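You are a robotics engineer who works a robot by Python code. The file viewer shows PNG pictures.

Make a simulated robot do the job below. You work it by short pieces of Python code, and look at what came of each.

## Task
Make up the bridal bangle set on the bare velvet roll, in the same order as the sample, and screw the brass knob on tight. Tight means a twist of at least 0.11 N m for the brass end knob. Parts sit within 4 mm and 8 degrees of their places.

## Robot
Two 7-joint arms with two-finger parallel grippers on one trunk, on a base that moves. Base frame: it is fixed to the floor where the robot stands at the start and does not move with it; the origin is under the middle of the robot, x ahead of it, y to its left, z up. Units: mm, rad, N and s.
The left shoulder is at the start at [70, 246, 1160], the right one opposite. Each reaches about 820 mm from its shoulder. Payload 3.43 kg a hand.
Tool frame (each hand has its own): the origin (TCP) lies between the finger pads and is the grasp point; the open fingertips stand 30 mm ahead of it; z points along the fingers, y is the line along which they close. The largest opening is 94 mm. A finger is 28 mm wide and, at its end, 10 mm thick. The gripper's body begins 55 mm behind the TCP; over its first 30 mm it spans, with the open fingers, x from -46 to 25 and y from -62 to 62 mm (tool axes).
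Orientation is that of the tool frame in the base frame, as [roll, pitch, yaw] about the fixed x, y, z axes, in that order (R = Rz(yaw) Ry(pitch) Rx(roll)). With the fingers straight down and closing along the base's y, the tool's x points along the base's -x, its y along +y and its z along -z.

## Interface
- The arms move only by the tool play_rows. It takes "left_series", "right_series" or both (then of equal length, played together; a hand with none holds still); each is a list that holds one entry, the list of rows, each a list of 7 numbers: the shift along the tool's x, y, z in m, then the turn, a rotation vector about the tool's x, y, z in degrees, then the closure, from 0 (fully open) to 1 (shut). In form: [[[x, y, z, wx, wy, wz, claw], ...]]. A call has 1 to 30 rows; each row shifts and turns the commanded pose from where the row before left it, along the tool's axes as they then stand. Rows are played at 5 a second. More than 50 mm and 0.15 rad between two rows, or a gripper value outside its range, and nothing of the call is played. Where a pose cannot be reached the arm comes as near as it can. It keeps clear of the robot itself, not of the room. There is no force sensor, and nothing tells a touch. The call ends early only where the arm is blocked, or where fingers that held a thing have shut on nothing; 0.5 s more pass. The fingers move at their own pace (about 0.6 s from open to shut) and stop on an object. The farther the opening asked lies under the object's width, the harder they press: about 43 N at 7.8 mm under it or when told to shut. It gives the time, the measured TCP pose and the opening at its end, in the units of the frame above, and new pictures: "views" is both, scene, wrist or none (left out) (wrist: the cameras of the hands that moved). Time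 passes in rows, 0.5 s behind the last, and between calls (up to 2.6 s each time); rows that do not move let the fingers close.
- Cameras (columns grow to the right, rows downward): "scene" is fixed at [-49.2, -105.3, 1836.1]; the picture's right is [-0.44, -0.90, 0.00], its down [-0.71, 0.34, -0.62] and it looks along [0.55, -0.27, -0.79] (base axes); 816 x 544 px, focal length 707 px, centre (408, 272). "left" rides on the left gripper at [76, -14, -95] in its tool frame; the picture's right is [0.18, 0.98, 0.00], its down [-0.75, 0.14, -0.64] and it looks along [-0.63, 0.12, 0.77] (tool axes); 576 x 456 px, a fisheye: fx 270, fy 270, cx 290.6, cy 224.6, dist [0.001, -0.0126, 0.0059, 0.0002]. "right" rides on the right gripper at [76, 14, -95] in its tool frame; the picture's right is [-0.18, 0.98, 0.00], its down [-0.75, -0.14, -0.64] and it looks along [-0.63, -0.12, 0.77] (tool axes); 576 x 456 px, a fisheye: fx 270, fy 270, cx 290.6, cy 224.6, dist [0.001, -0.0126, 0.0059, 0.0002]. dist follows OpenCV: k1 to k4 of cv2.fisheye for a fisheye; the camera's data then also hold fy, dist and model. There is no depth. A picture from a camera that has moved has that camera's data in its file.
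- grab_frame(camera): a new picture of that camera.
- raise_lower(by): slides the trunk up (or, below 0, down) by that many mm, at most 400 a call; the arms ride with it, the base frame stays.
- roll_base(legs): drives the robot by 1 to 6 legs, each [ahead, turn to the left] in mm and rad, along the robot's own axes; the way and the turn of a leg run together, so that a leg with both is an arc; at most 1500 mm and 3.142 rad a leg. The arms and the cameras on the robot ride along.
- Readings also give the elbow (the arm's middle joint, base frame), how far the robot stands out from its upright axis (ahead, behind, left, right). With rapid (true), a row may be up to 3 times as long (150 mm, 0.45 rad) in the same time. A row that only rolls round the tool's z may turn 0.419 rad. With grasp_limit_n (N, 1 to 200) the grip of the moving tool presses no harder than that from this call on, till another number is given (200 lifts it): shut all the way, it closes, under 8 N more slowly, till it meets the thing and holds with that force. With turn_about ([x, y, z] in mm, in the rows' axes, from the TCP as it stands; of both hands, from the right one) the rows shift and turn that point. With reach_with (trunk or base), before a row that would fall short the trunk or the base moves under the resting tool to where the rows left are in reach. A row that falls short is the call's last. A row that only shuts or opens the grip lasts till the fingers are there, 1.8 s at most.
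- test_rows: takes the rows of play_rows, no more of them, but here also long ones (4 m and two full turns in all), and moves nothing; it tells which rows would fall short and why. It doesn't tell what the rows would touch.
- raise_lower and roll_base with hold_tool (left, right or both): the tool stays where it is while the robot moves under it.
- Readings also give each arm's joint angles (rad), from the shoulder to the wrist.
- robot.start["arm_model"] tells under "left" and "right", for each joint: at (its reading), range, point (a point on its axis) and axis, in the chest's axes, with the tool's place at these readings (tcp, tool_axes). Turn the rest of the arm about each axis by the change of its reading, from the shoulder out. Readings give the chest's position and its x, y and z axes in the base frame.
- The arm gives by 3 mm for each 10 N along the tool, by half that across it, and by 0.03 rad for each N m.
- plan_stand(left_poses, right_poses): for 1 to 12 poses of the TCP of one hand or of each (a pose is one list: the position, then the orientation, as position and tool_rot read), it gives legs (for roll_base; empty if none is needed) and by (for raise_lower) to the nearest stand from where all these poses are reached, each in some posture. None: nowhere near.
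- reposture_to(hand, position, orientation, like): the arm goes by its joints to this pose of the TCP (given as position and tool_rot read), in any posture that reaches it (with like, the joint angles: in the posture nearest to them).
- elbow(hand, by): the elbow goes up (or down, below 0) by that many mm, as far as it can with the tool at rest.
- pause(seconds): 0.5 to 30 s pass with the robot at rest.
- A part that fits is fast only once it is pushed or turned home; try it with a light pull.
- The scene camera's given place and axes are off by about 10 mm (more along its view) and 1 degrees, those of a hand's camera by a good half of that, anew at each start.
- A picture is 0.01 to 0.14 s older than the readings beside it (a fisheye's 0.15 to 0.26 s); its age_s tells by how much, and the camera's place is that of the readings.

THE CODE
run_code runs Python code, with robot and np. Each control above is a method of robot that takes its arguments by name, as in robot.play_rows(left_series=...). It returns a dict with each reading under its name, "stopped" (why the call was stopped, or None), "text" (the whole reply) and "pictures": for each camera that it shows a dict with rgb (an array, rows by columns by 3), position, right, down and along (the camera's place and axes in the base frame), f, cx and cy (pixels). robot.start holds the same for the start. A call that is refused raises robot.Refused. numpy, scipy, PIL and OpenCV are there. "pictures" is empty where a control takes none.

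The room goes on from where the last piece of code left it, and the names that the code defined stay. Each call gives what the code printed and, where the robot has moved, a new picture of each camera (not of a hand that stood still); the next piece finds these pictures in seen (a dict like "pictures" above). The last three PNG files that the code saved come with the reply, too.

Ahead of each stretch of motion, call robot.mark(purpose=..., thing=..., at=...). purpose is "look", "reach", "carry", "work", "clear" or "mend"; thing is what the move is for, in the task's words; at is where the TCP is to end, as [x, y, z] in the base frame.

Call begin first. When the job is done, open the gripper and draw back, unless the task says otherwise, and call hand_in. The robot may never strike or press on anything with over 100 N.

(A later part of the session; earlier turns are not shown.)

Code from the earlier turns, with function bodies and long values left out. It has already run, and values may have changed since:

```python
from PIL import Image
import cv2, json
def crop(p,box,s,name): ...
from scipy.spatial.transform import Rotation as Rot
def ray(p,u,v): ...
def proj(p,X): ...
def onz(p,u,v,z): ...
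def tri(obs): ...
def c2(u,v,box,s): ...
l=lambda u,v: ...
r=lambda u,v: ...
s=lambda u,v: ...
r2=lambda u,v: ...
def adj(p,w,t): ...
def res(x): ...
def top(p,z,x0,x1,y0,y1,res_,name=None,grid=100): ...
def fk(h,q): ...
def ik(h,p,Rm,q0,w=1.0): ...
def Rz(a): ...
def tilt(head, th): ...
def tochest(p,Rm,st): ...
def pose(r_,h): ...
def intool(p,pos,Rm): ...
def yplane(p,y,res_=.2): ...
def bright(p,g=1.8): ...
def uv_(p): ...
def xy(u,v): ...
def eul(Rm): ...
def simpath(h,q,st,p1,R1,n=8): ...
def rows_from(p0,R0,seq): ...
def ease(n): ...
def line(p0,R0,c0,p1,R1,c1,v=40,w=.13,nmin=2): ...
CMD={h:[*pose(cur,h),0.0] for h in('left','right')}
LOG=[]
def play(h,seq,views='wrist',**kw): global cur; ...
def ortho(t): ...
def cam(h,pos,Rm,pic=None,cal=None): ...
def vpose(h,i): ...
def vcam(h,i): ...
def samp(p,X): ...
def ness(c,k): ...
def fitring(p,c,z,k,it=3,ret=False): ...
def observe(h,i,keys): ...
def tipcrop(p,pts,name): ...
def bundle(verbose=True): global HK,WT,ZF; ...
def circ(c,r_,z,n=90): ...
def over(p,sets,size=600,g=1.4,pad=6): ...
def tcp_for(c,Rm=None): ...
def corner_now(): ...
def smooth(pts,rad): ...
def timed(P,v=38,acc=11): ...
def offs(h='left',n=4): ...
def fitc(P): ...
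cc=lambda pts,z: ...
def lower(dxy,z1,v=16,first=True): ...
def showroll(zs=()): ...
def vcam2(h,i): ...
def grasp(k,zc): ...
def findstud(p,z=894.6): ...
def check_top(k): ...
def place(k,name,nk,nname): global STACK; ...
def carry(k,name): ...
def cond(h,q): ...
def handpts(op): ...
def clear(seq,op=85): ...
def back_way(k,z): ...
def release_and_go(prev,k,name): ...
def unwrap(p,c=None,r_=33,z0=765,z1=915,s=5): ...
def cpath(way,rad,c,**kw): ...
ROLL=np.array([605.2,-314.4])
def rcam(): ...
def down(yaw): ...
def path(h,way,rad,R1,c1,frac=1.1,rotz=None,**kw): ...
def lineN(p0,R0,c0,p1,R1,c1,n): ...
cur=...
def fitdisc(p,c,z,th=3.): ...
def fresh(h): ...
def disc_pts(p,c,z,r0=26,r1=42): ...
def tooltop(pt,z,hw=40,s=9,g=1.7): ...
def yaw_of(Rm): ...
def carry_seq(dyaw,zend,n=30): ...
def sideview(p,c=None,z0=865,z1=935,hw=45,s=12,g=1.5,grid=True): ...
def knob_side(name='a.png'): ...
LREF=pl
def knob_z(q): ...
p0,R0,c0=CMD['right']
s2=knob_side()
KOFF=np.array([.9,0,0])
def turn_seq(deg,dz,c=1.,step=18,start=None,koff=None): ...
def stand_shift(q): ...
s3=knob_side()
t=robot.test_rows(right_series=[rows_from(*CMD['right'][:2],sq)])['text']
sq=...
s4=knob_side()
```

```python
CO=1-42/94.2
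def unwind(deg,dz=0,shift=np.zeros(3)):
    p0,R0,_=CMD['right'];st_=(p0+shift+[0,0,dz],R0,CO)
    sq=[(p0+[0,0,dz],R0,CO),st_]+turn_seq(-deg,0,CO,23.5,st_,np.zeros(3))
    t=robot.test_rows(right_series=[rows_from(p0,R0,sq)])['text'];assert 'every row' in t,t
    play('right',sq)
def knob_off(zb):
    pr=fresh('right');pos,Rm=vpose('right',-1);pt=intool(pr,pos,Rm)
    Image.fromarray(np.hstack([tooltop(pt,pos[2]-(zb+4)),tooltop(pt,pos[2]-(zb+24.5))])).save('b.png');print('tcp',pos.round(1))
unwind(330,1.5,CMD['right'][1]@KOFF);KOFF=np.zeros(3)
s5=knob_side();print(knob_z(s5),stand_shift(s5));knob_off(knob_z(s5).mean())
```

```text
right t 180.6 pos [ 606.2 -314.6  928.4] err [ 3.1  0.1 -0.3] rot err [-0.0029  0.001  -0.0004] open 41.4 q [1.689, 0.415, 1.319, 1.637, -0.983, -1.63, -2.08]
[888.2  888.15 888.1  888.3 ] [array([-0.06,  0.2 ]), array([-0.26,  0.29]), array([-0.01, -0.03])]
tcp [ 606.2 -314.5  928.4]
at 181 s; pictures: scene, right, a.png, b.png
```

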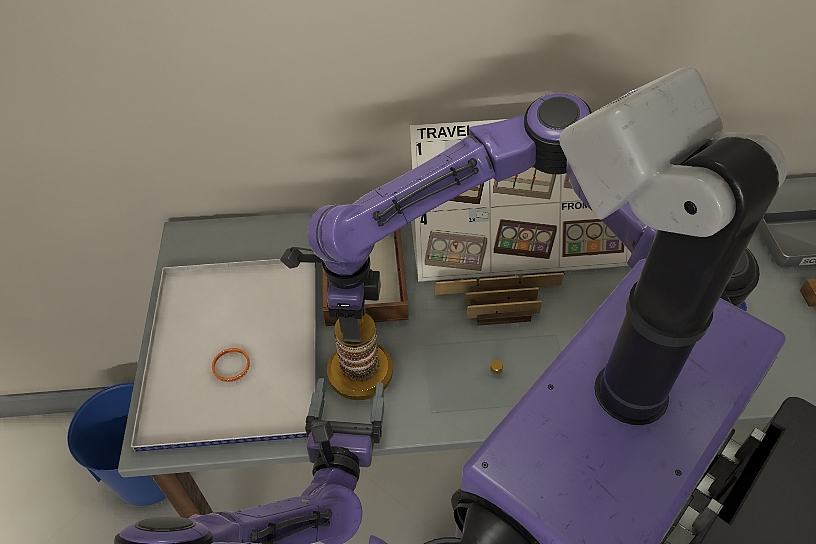

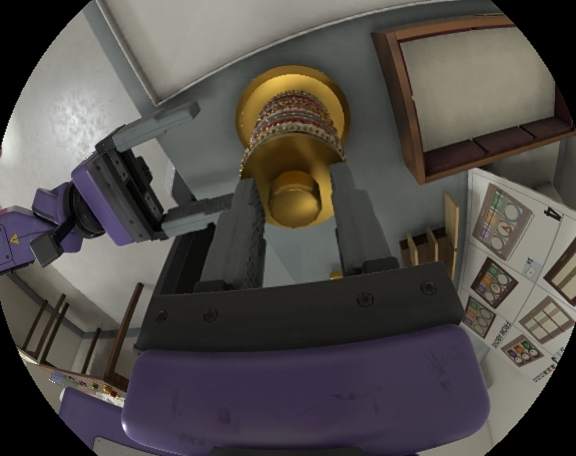

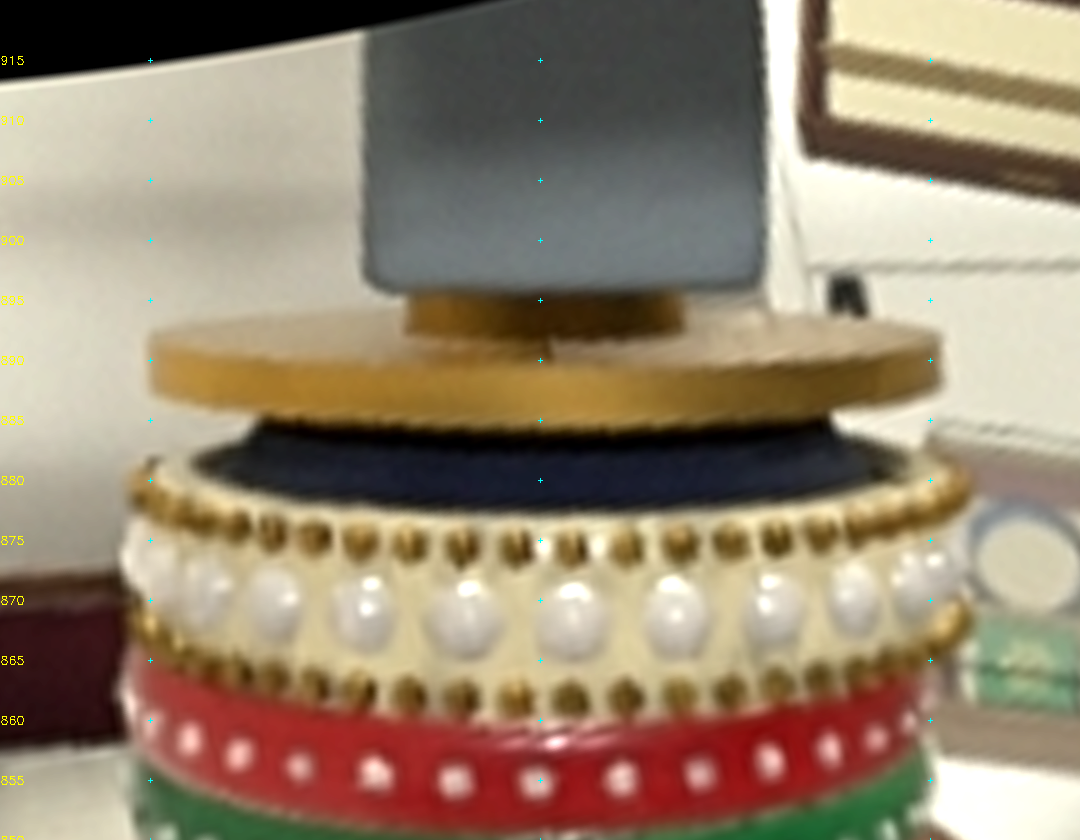

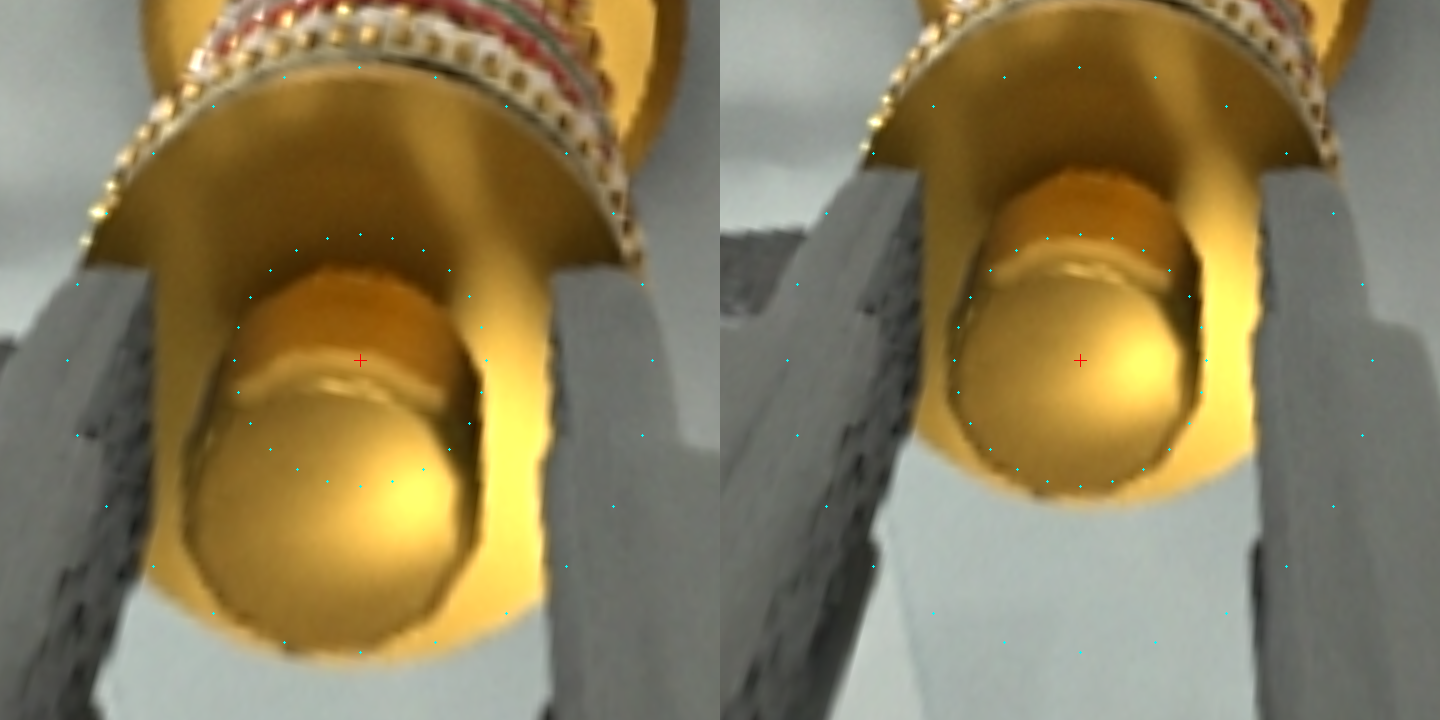

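```python
def stroke(deg,dz,corr=(0,0),**kw):
    p0,R0,c0=CMD['right'];p1=p0+R0@np.array([*corr,0.])
    sq=([(p1,R0,c0),(p1,R0,1.)] if c0<1 else [])+turn_seq(deg,dz,1.,kw.pop('step',18),(p1,R0,1.))
    t=robot.test_rows(right_series=[rows_from(p0,R0,sq)])['text'];assert 'every row' in t,t
    play('right',sq,**kw);s=knob_side();print(knob_z(s),stand_shift(s),cur['right_elbow']);return s
s6=stroke(330,1.4,(0,-.6))
```

```text
right t 186.2 pos [ 604.  -314.4  926.1] err [ 1.4 -0.  -1.2] rot err [ 0.005   0.0005 -0.0079] open 28.4 q [2.412, -0.278, 0.354, 1.644, 0.168, -0.843, 2.709]
[887.5  887.55 887.55 887.5 ] [array([ 0.15, -0.1 ]), array([ 0.12, -0.14]), array([-0.01,  0.03])] [449.6, -506.4, 1349.2]
at 186 s; pictures: scene, right, a.png
```

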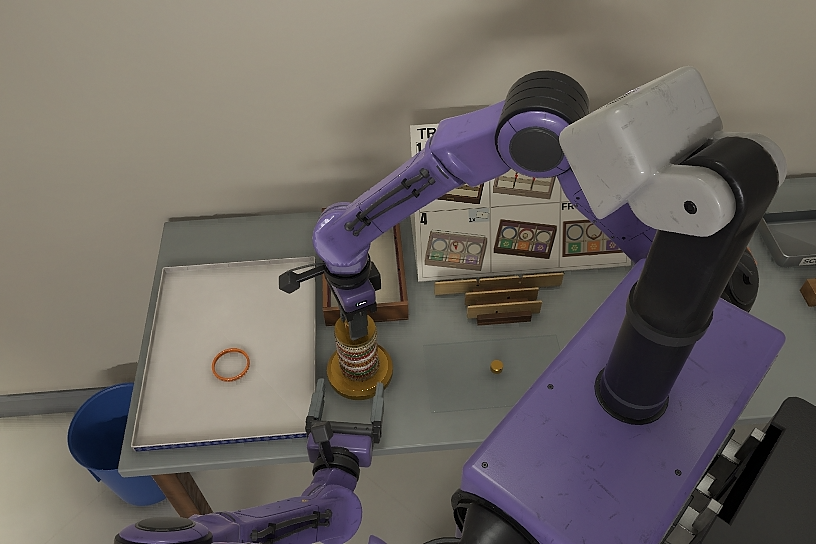

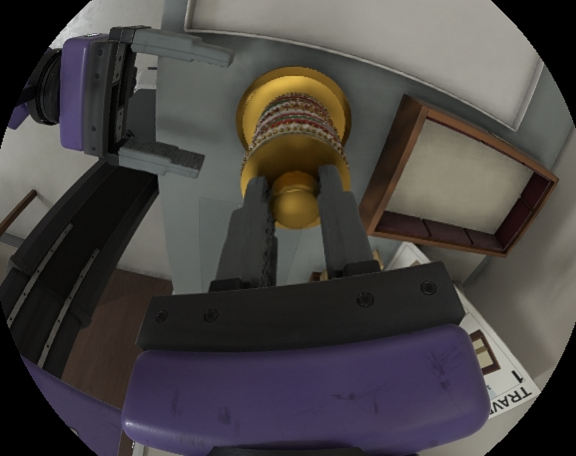

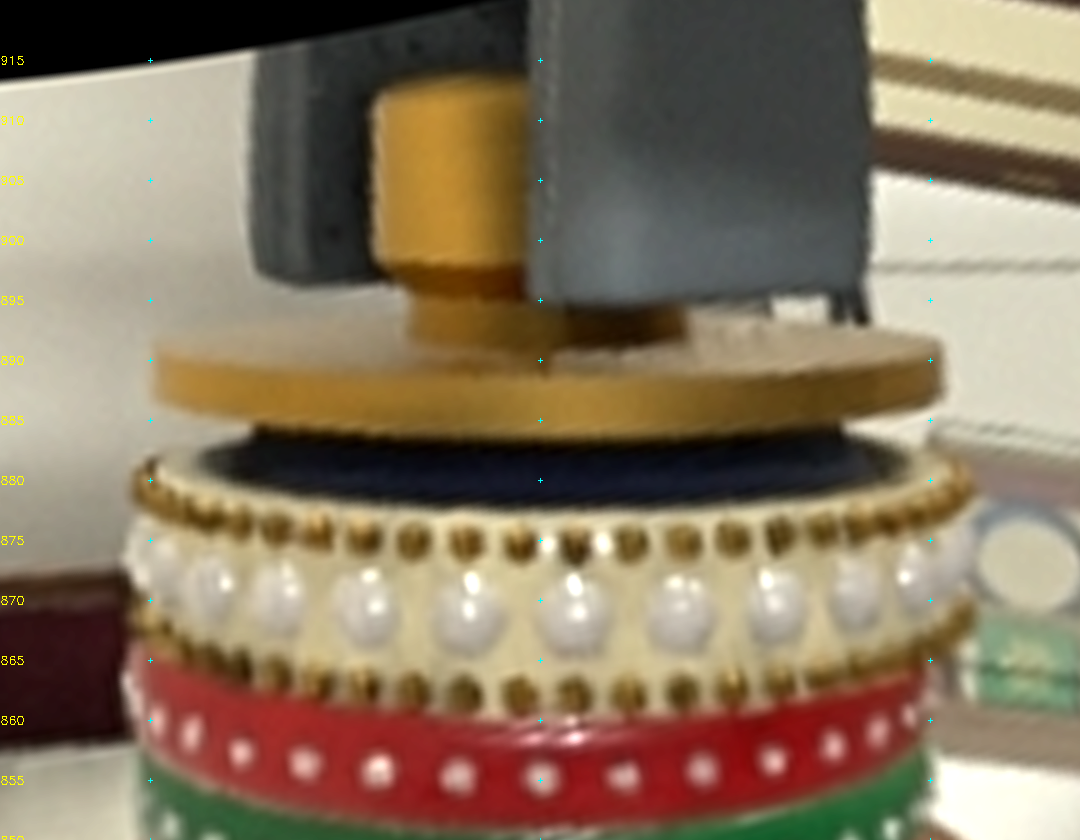

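```python
unwind(330,.8)
s7=knob_side();print(knob_z(s7),stand_shift(s7));knob_off(knob_z(s7).mean())
pos=vpose('right',-1)[0];assert np.linalg.norm(pos[:2]-ROLL)<2.2
s8=stroke(330,.8,grasp_limit_n=6)
```

```text
right t 190.6 pos [ 604.1 -315.4  927.5] err [ 1.5 -1.  -0.6] rot err [-0.0044 -0.0015  0.0007] open 41.5 q [1.674, 0.417, 1.34, 1.641, -0.995, -1.651, -2.066]
[887.45 887.4  887.5  887.45] [array([-0.3 , -0.01]), array([-0.36, -0.04]), array([-0.03,  0.01])]
tcp [ 604.4 -314.2  926.9]
right t 196.4 pos [ 603.2 -315.1  925.5] err [ 0.6 -0.7 -1.8] rot err [ 0.0009 -0.0026 -0.007 ] open 28.6 q [2.412, -0.274, 0.365, 1.644, 0.143, -0.846, 2.733]
[886.65 886.75 886.8  886.7 ] [array([ 0.41, -0.48]), array([ 0.35, -0.39]), array([ 0.03, -0.06])] [451.1, -504.0, 1342.1]
at 196 s; pictures: scene, b.png, a.png
```

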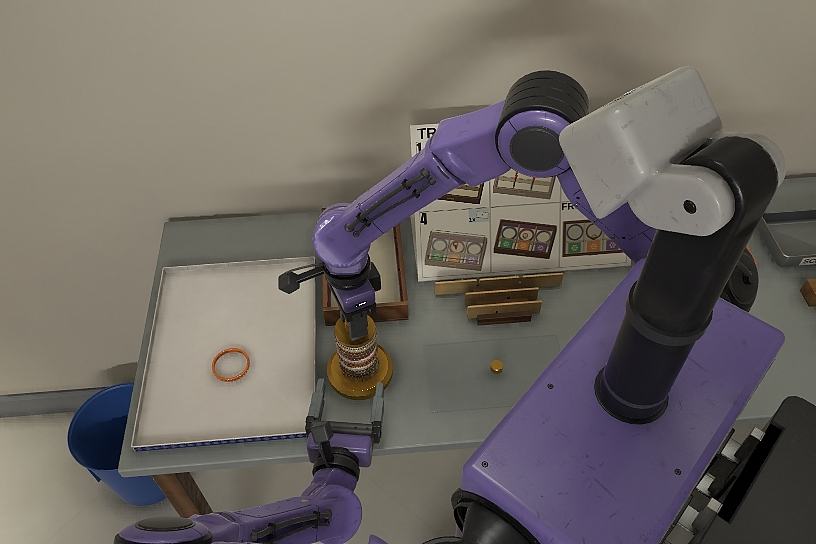

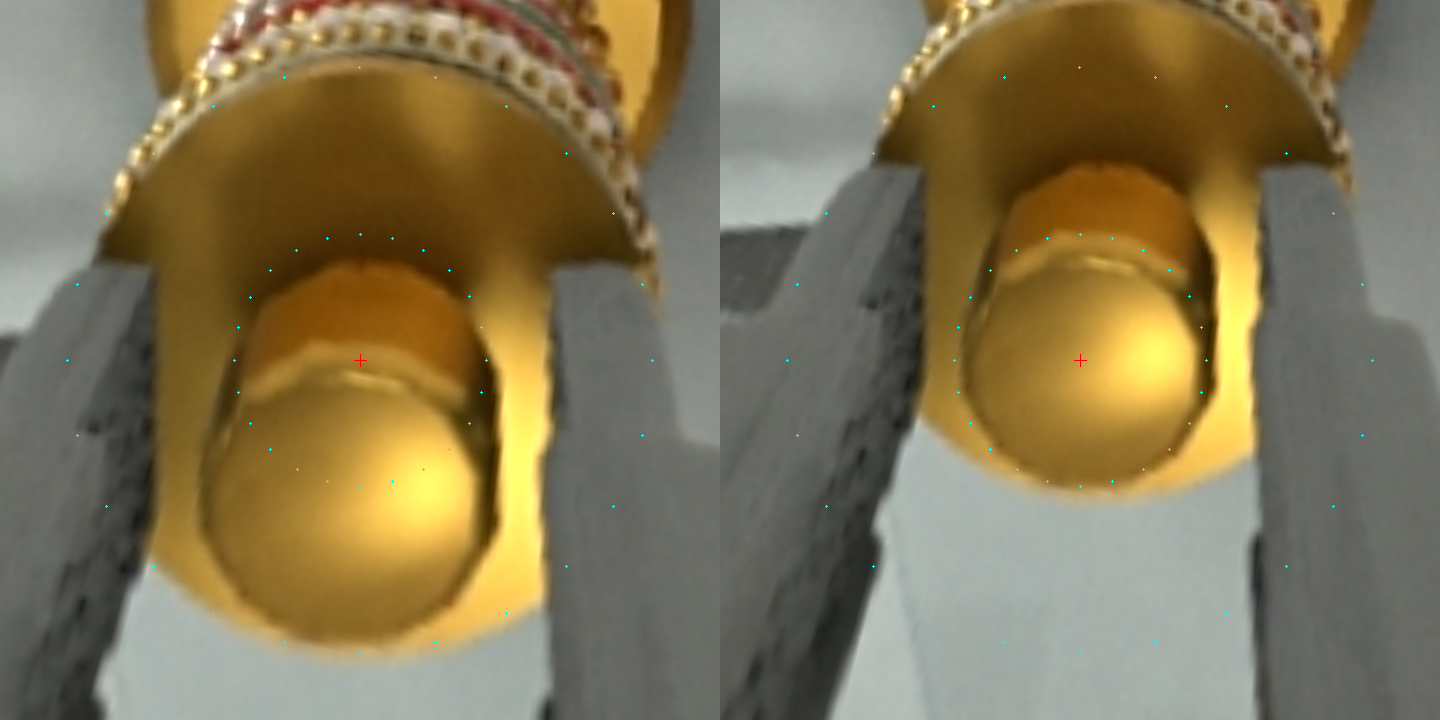

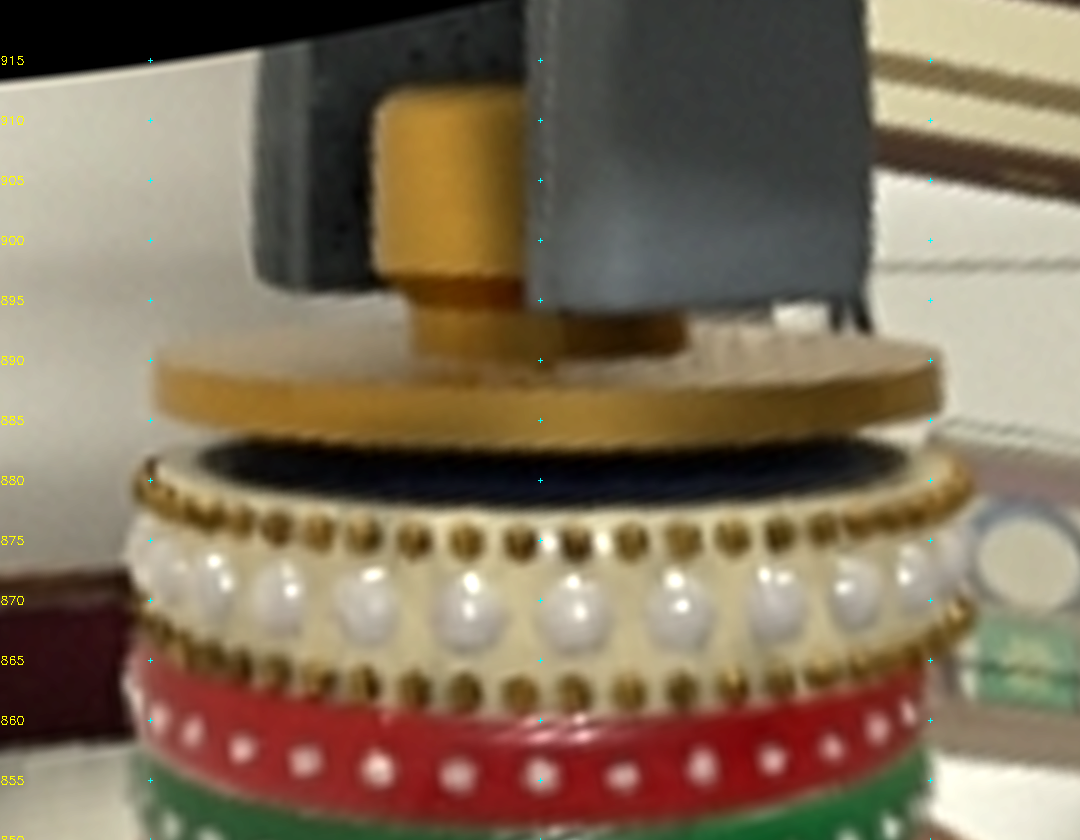

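```python
unwind(330,.6)
s9=knob_side();print(knob_z(s9),stand_shift(s9));knob_off(knob_z(s9).mean())
pos=vpose('right',-1)[0];assert np.linalg.norm(pos[:2]-ROLL)<2.2
s10=stroke(180,.5)
```

```text
right t 200.7 pos [ 604.2 -311.8  927.5] err [ 1.6  2.6 -0.4] rot err [-0.0014  0.0015 -0.0014] open 42.2 q [1.674, 0.417, 1.337, 1.639, -0.991, -1.646, -2.068]
[886.6  886.7  886.75 886.7 ] [array([ 0.26, -0.78]), array([ 0.15, -0.22]), array([-0.  , -0.12])]
tcp [ 604.4 -312.5  927. ]
right t 204.8 pos [ 603.3 -316.   926.5] err [ 0.7 -1.6 -0.9] rot err [ 0.0023 -0.0021 -0.0078] open 28.9 q [2.112, 0.188, 0.806, 1.646, -0.663, -1.145, 0.75]
[886.35 886.4  886.45 886.45] [array([ 0.28, -0.33]), array([ 0.19, -0.09]), array([ 0.05, -0.22])] [546.2, -599.3, 1290.0]
at 205 s; pictures: scene, right, b.png, a.png
```

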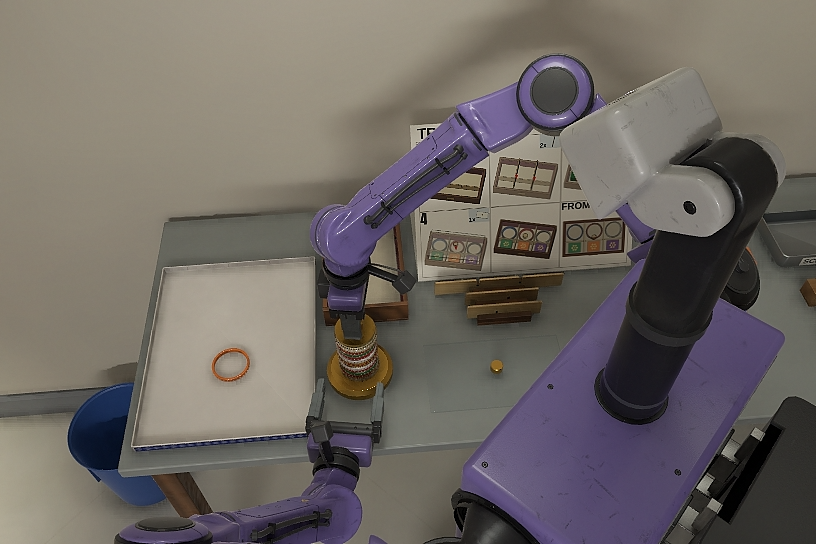

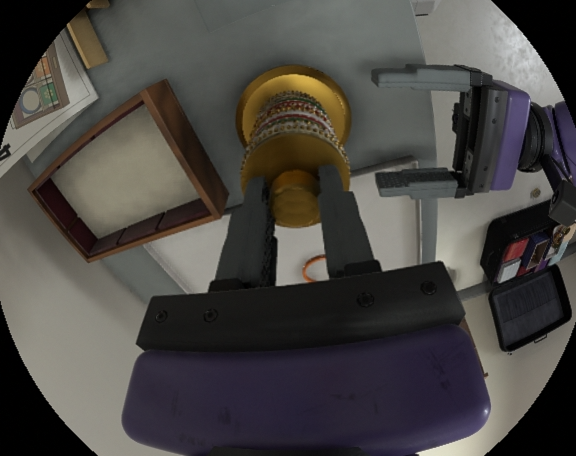

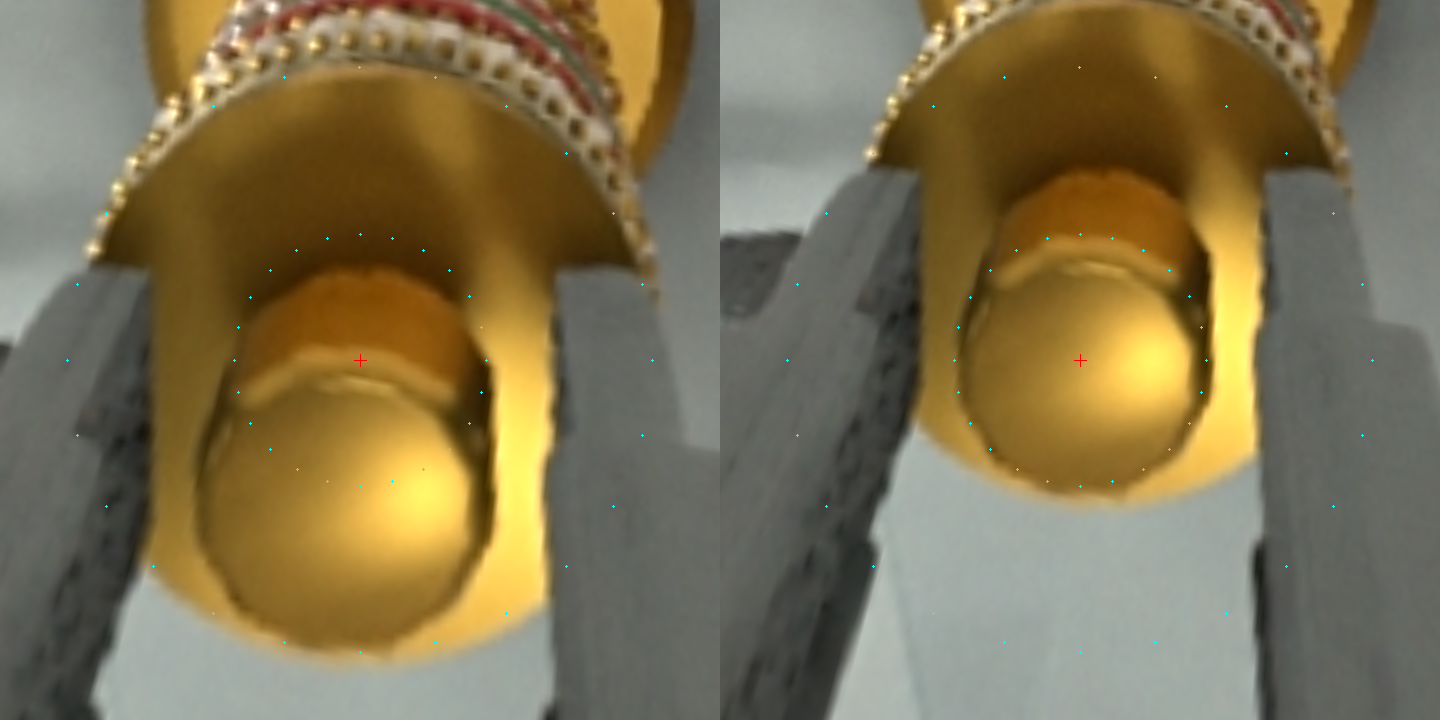

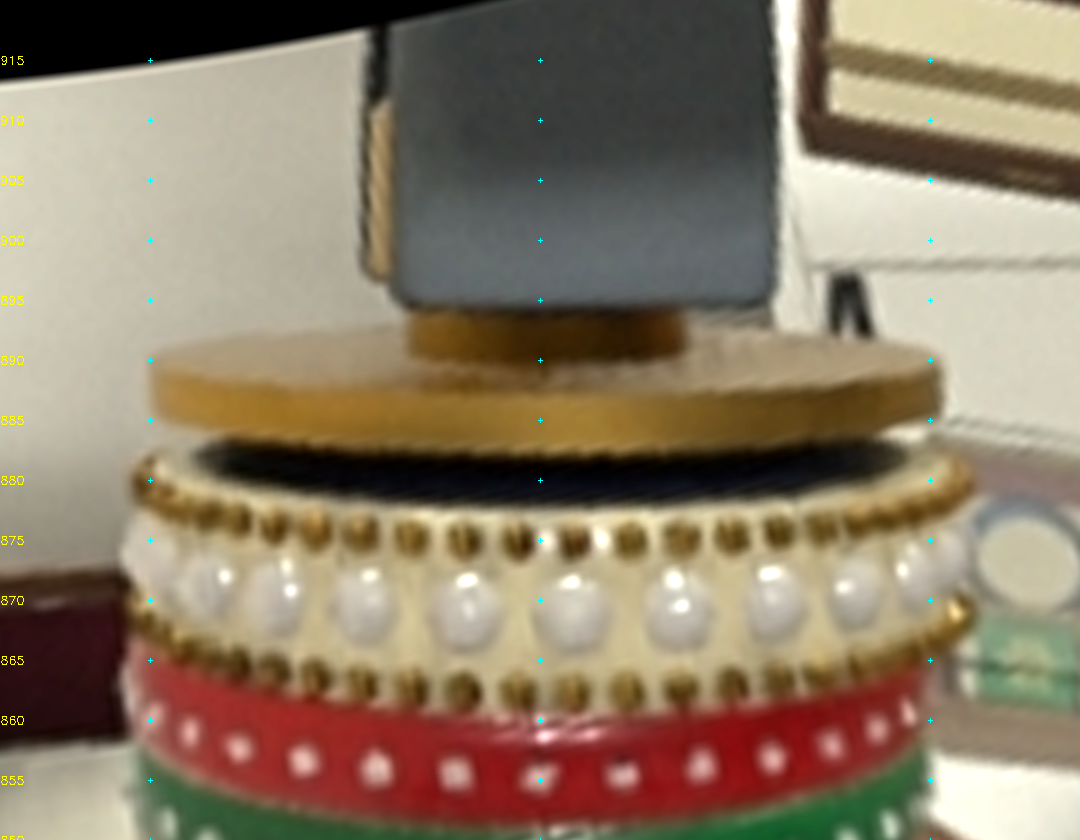

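```python
def gap(q):
    im=sideview(q,z0=872,z1=896,hw=14,s=20,g=1,grid=False).astype(float);out=[]
    for j in range(0,im.shape[1]-19,20):
        w=im[:,j:j+20,0].mean(1);z=896-np.arange(len(w))/20;i0=int((896-880)*20)
        lo=w[i0-10:i0+10].min();k=i0
        while k>0 and w[k]<lo+45: k-=1
        hi=w[max(k-35,0):max(k-20,1)].mean();k=i0
        while k>0 and w[k]<(lo+hi)/2: k-=1
        hb=w[i0:i0+75].max();m=i0
        while w[m]<(lo+hb)/2: m+=1
        out.append(z[k]-z[m])
    return round(np.mean(out)*148.3/180.8,3)
print([(n,gap(q)) for n,q in[(120,s3),(325,s4),(325,s5),(655,s6),(655,s7),(985,s8),(985,s9),(1165,s10)]])
s11=stroke(150,.4);print(1315,gap(s11))
```

```text
[(120, np.float64(6.528)), (325, np.float64(5.854)), (325, np.float64(5.937)), (655, np.float64(4.995)), (655, np.float64(5.034)), (985, np.float64(4.1)), (985, np.float64(4.092)), (1165, np.float64(3.638))]
right t 207.1 pos [ 603.3 -315.8  926.3] err [ 0.7 -1.4 -0.7] rot err [ 0.0029 -0.0036 -0.003 ] open 29.0 q [2.409, -0.267, 0.367, 1.648, 0.133, -0.84, 2.728]
[886.2  886.25 880.   886.2 ] [array([ 0.68, -0.96]), array([ 0.98, -0.52]), array([ 0.12, -0.11])] [450.8, -505.9, 1346.4]
1315 3.174
at 207 s; pictures: scene, right, a.png
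```

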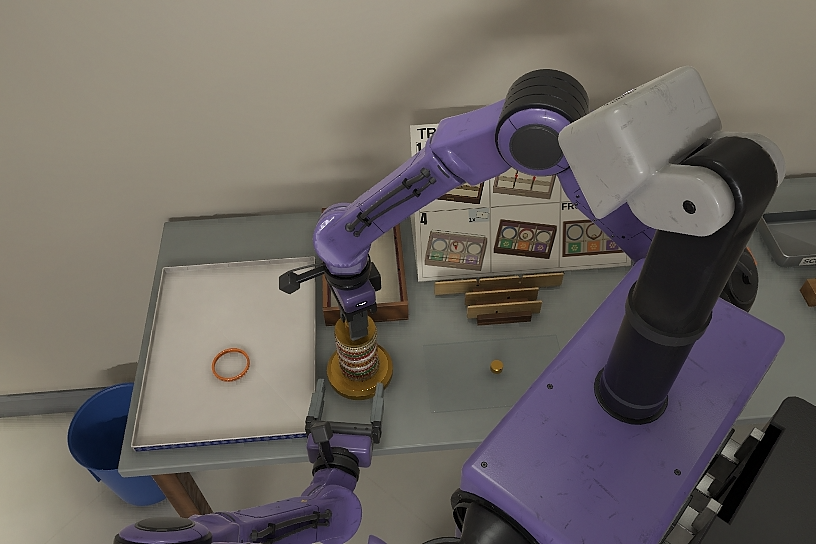

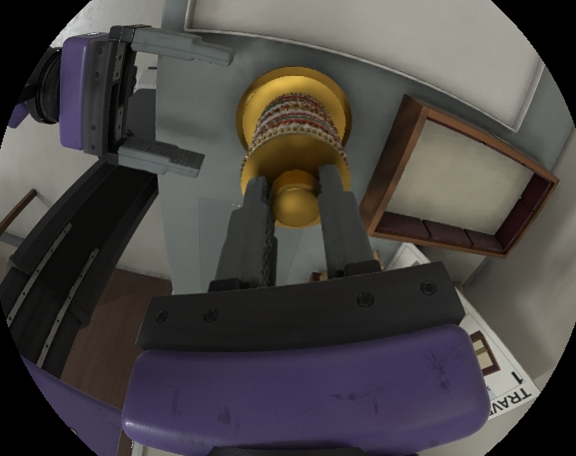

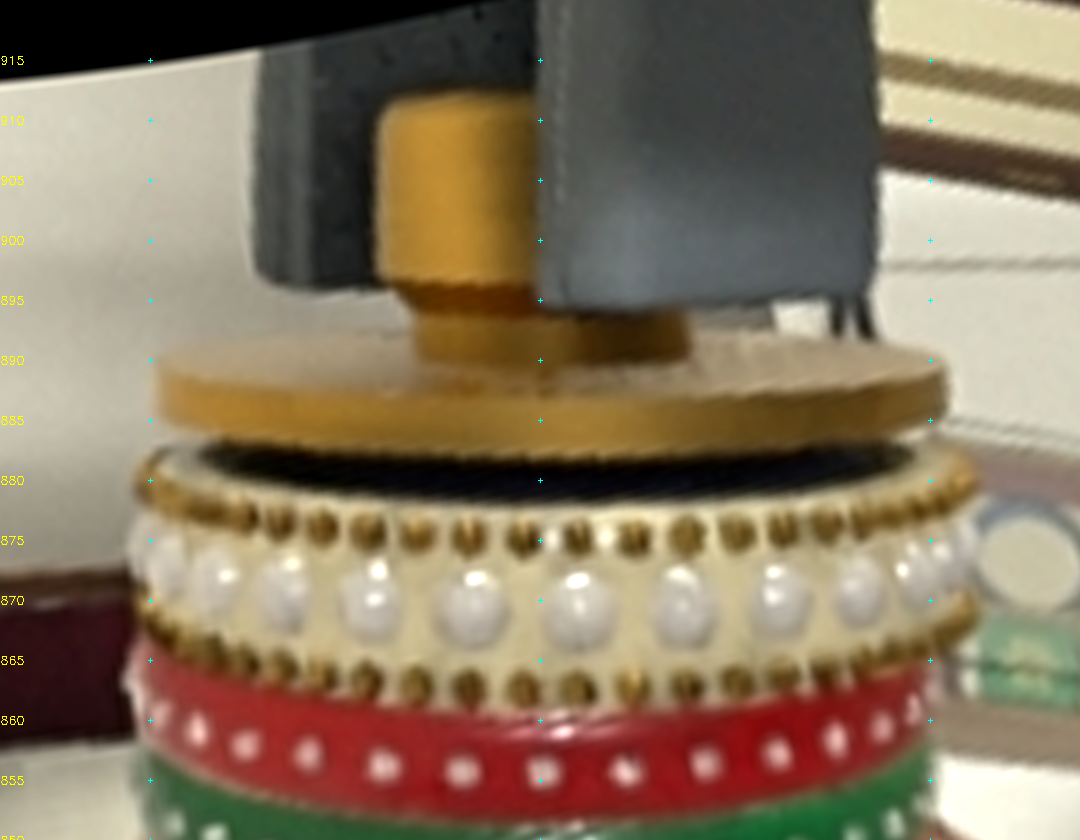

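```python
def strip(q):
    d=q['position'][:2]-ROLL;a0=np.arctan2(d[1],d[0]);A,Z=np.meshgrid(a0+np.radians(np.arange(-62,62,.25)),np.arange(882,800,-.4))
    g=samp(q,np.stack([ROLL[0]+34*np.cos(A),ROLL[1]+34*np.sin(A),Z],-1)).mean(-1);return g-cv2.blur(g,(61,1))
ST0=strip(LREF)
def stand_rot(q):
    s=strip(q);n=s.shape[1];cs=[]
    for k in range(-220,221):
        a=ST0[:,max(0,-k):n-max(0,k)];b=s[:,max(0,k):n-max(0,-k)];cs.append((a*b).sum()/np.sqrt((a*a).sum()*(b*b).sum()))
    j=int(np.argmax(cs));return (j-220)*.25,round(cs[j],2)
print(stand_rot(s11))
unwind(270,0.)
s12=knob_side();print(gap(s12),stand_rot(s12));knob_off(885.8)
pos=vpose('right',-1)[0];assert np.linalg.norm(pos[:2]-ROLL)<2.5
TOT=1315
s=stroke(90,.6);TOT+=90;print(TOT,gap(s),stand_rot(s))
```

```text
(0.75, np.float64(0.7))
right t 210.9 pos [ 603.8 -313.9  925.7] err [ 1.2  0.5 -1.3] rot err [-0.0036 -0.0019  0.0008] open 41.8 q [1.798, 0.38, 1.19, 1.641, -0.932, -1.508, -1.091]
3.18 (0.0, np.float64(0.85))
tcp [ 604.1 -313.8  925.7]
right t 213.9 pos [ 604.7 -313.4  925.7] err [ 2.1  1.  -0.7] rot err [ 0.003  -0.0006  0.0016] open 28.8 q [2.025, 0.262, 0.913, 1.642, -0.764, -1.241, 0.304]
[885.65 885.65 885.75 880.  ] [array([ 0.09, -0.64]), array([-0.2 , -0.16]), array([ 0.01, -0.1 ])] [559.0, -610.3, 1268.0]
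1405 2.927 (0.0, np.float64(0.79))
at 214 s; pictures: scene, right, b.png, a.png
```

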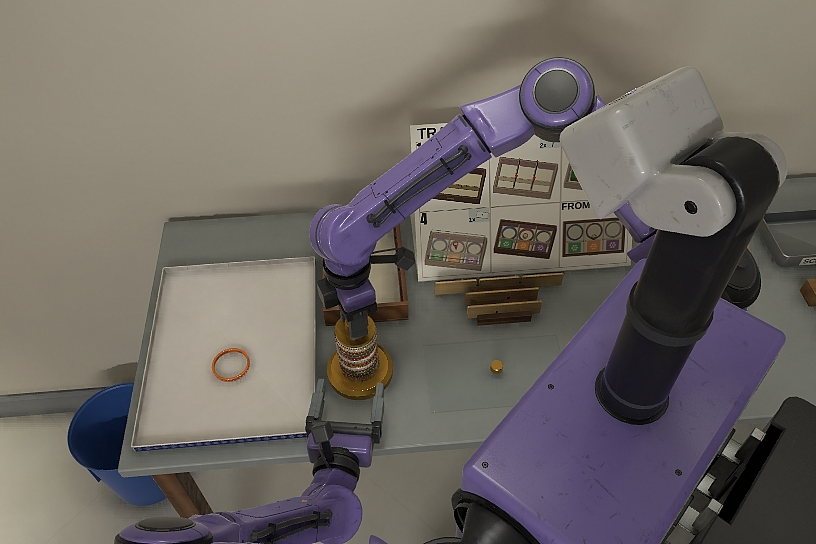

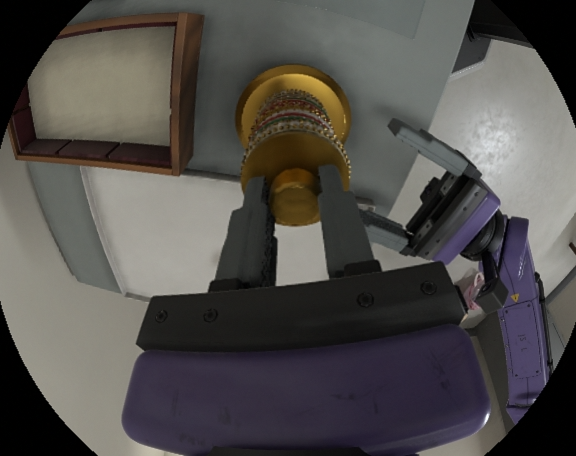

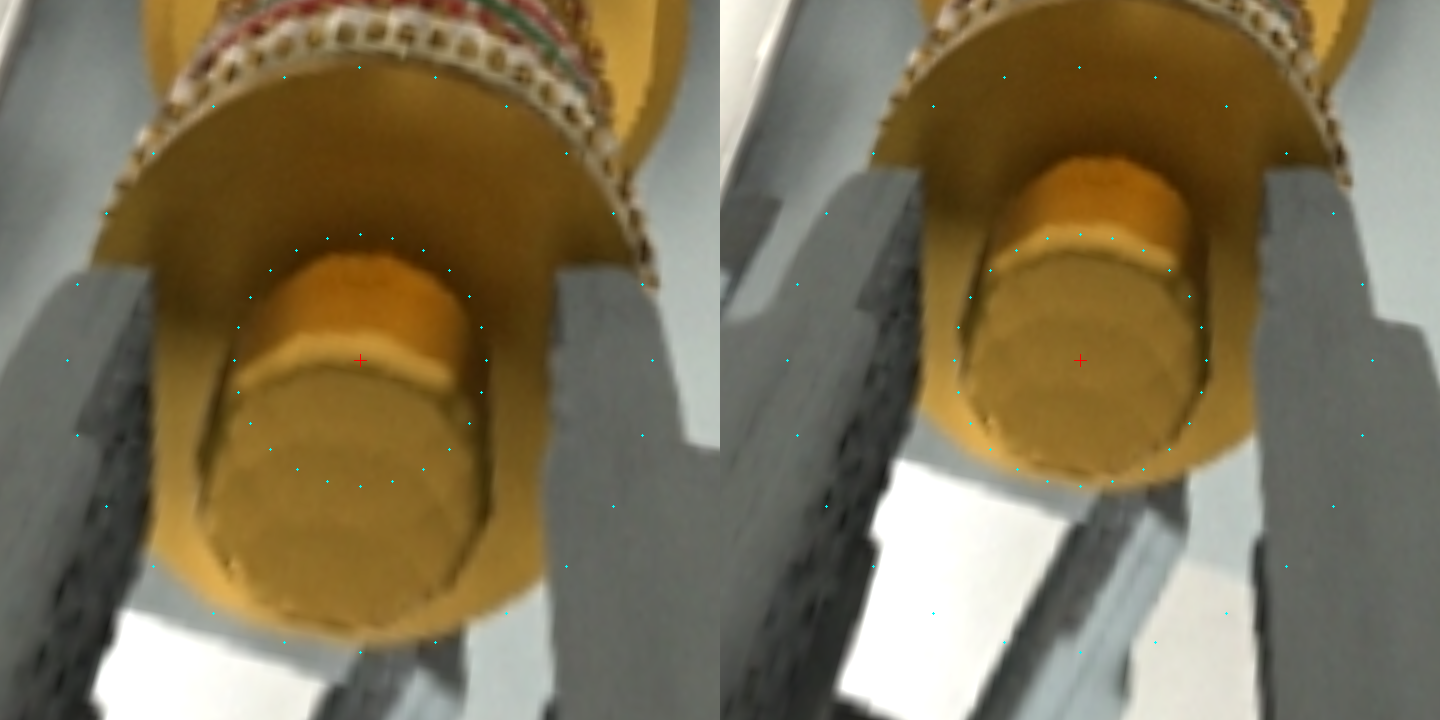

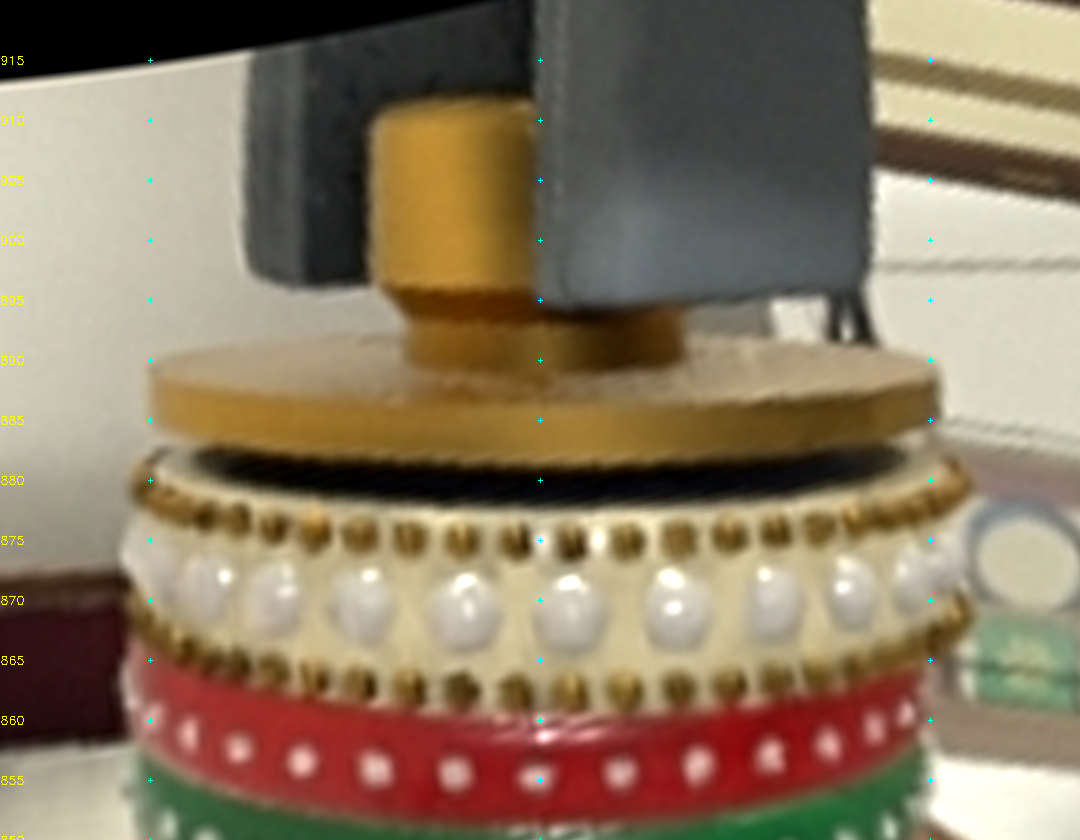

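```python
def boss():
    pr=fresh('right');pos,Rm=vpose('right',-1);pt=intool(pr,pos,Rm);im=tooltop(pt,15.5,20,10,1.0).astype(float)
    im=np.clip(im*200/np.percentile(im[60:340,80:320,0],95),0,255).astype(np.uint8);return im
BS=[boss()]
def step(deg,dz=0.05,**kw):
    global TOT
    s=stroke(deg,dz,step=10,**kw);TOT+=deg;r_=stand_rot(s);print('  total',TOT,'gap',gap(s),'stand',r_);BS.append(boss())
    Image.fromarray(np.hstack(BS[-4:])).save('b.png');return r_[0]
for i in range(2):
    if abs(step(22))>2.5: break
```

```text
right t 215.3 pos [ 604.8 -313.3  925.6] err [ 2.2  1.1 -0.8] rot err [ 0.0038  0.0012 -0.0004] open 28.9 q [2.08, 0.215, 0.843, 1.644, -0.705, -1.175, 0.635]
[885.65 885.6  885.65 885.85] [array([ 0.04, -0.58]), array([-0.21, -0.24]), array([ 0.01, -0.17])] [553.1, -603.6, 1283.4]
  total 1427 gap 2.861 stand (0.0, np.float64(0.79))
right t 216.4 pos [ 604.5 -313.7  925.3] err [ 1.9  0.7 -1. ] rot err [-0.0011 -0.0025  0.0036] open 29.7 q [2.138, 0.161, 0.771, 1.644, -0.63, -1.114, 0.955]
[885.55 885.5  885.6  885.6 ] [array([ 0.4 , -0.22]), array([ 0.02, -0.09]), array([ 0.03, -0.17])] [542.9, -591.6, 1296.6]
  total 1449 gap 2.843 stand (0.0, np.float64(0.85))
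at 216 s; pictures: scene, right, a.png, b.png
```

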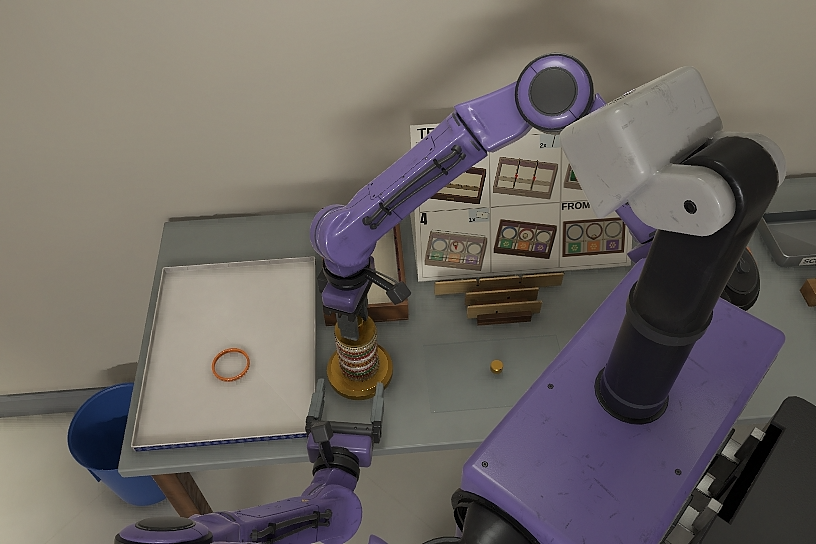

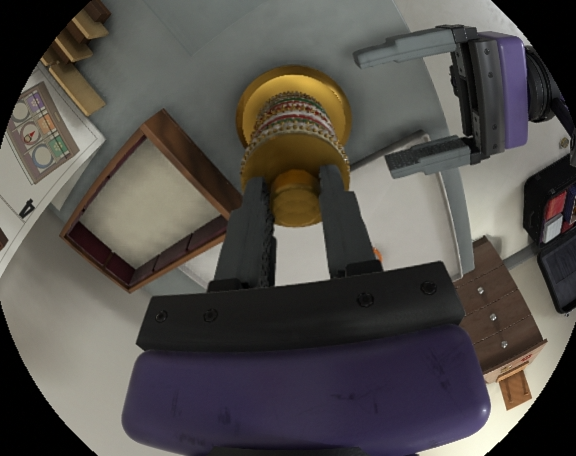

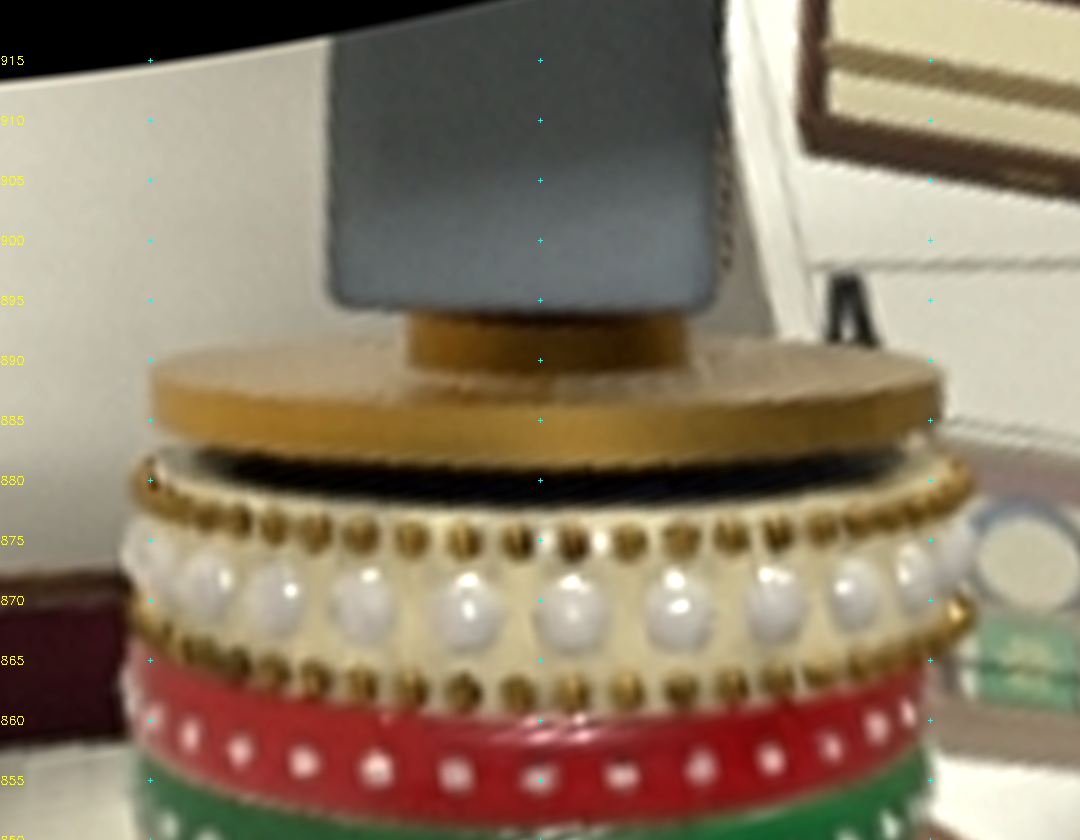

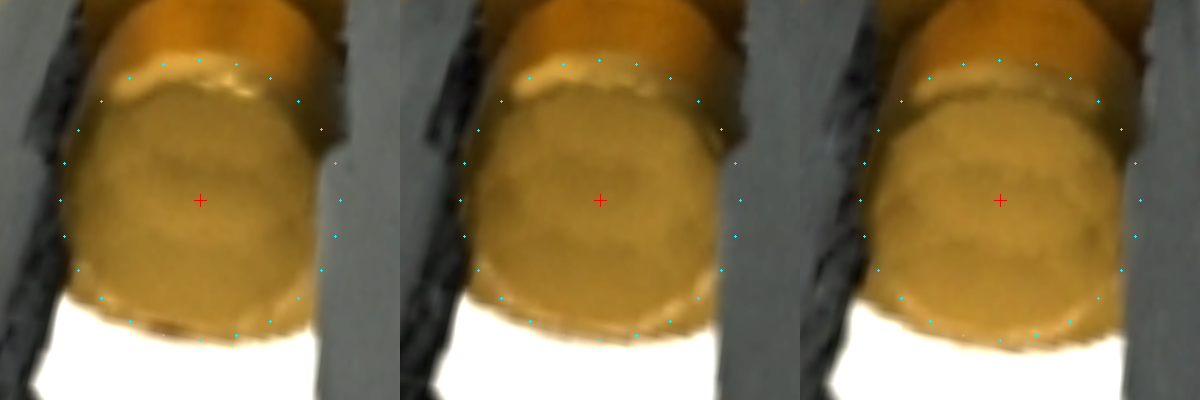

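```python
step(18,.6,grasp_limit_n=13)
print([round(Rot.from_matrix(l[3]@l[1][1].T).as_rotvec()[2],4) for l in LOG if l[0]=='right'][-18:])
```

```text
right t 217.4 pos [ 604.4 -314.6  925.3] err [ 1.8 -0.2 -0.4] rot err [-0.0041  0.0001  0.0048] open 28.7 q [2.175, 0.113, 0.717, 1.635, -0.557, -1.07, 1.208]
[885.4  885.45 885.55 885.55] [array([ 0.15, -0.45]), array([-0.02, -0.36]), array([ 0.03, -0.12])] [535.7, -582.7, 1305.6]
  total 1467 gap 2.812 stand (0.0, np.float64(0.85))
[np.float64(-0.0051), np.float64(-0.0051), np.float64(-0.0051), np.float64(-0.0051), np.float64(-0.0057), np.float64(-0.006), np.float64(-0.0004), np.float64(-0.0079), np.float64(0.0007), np.float64(-0.007), np.float64(-0.0014), np.float64(-0.0078), np.float64(-0.003), np.float64(0.0008), np.float64(0.0016), np.float64(-0.0004), np.float64(0.0036), np.float64(0.0048)]
at 217 s; pictures: scene, right, a.png, b.png
```

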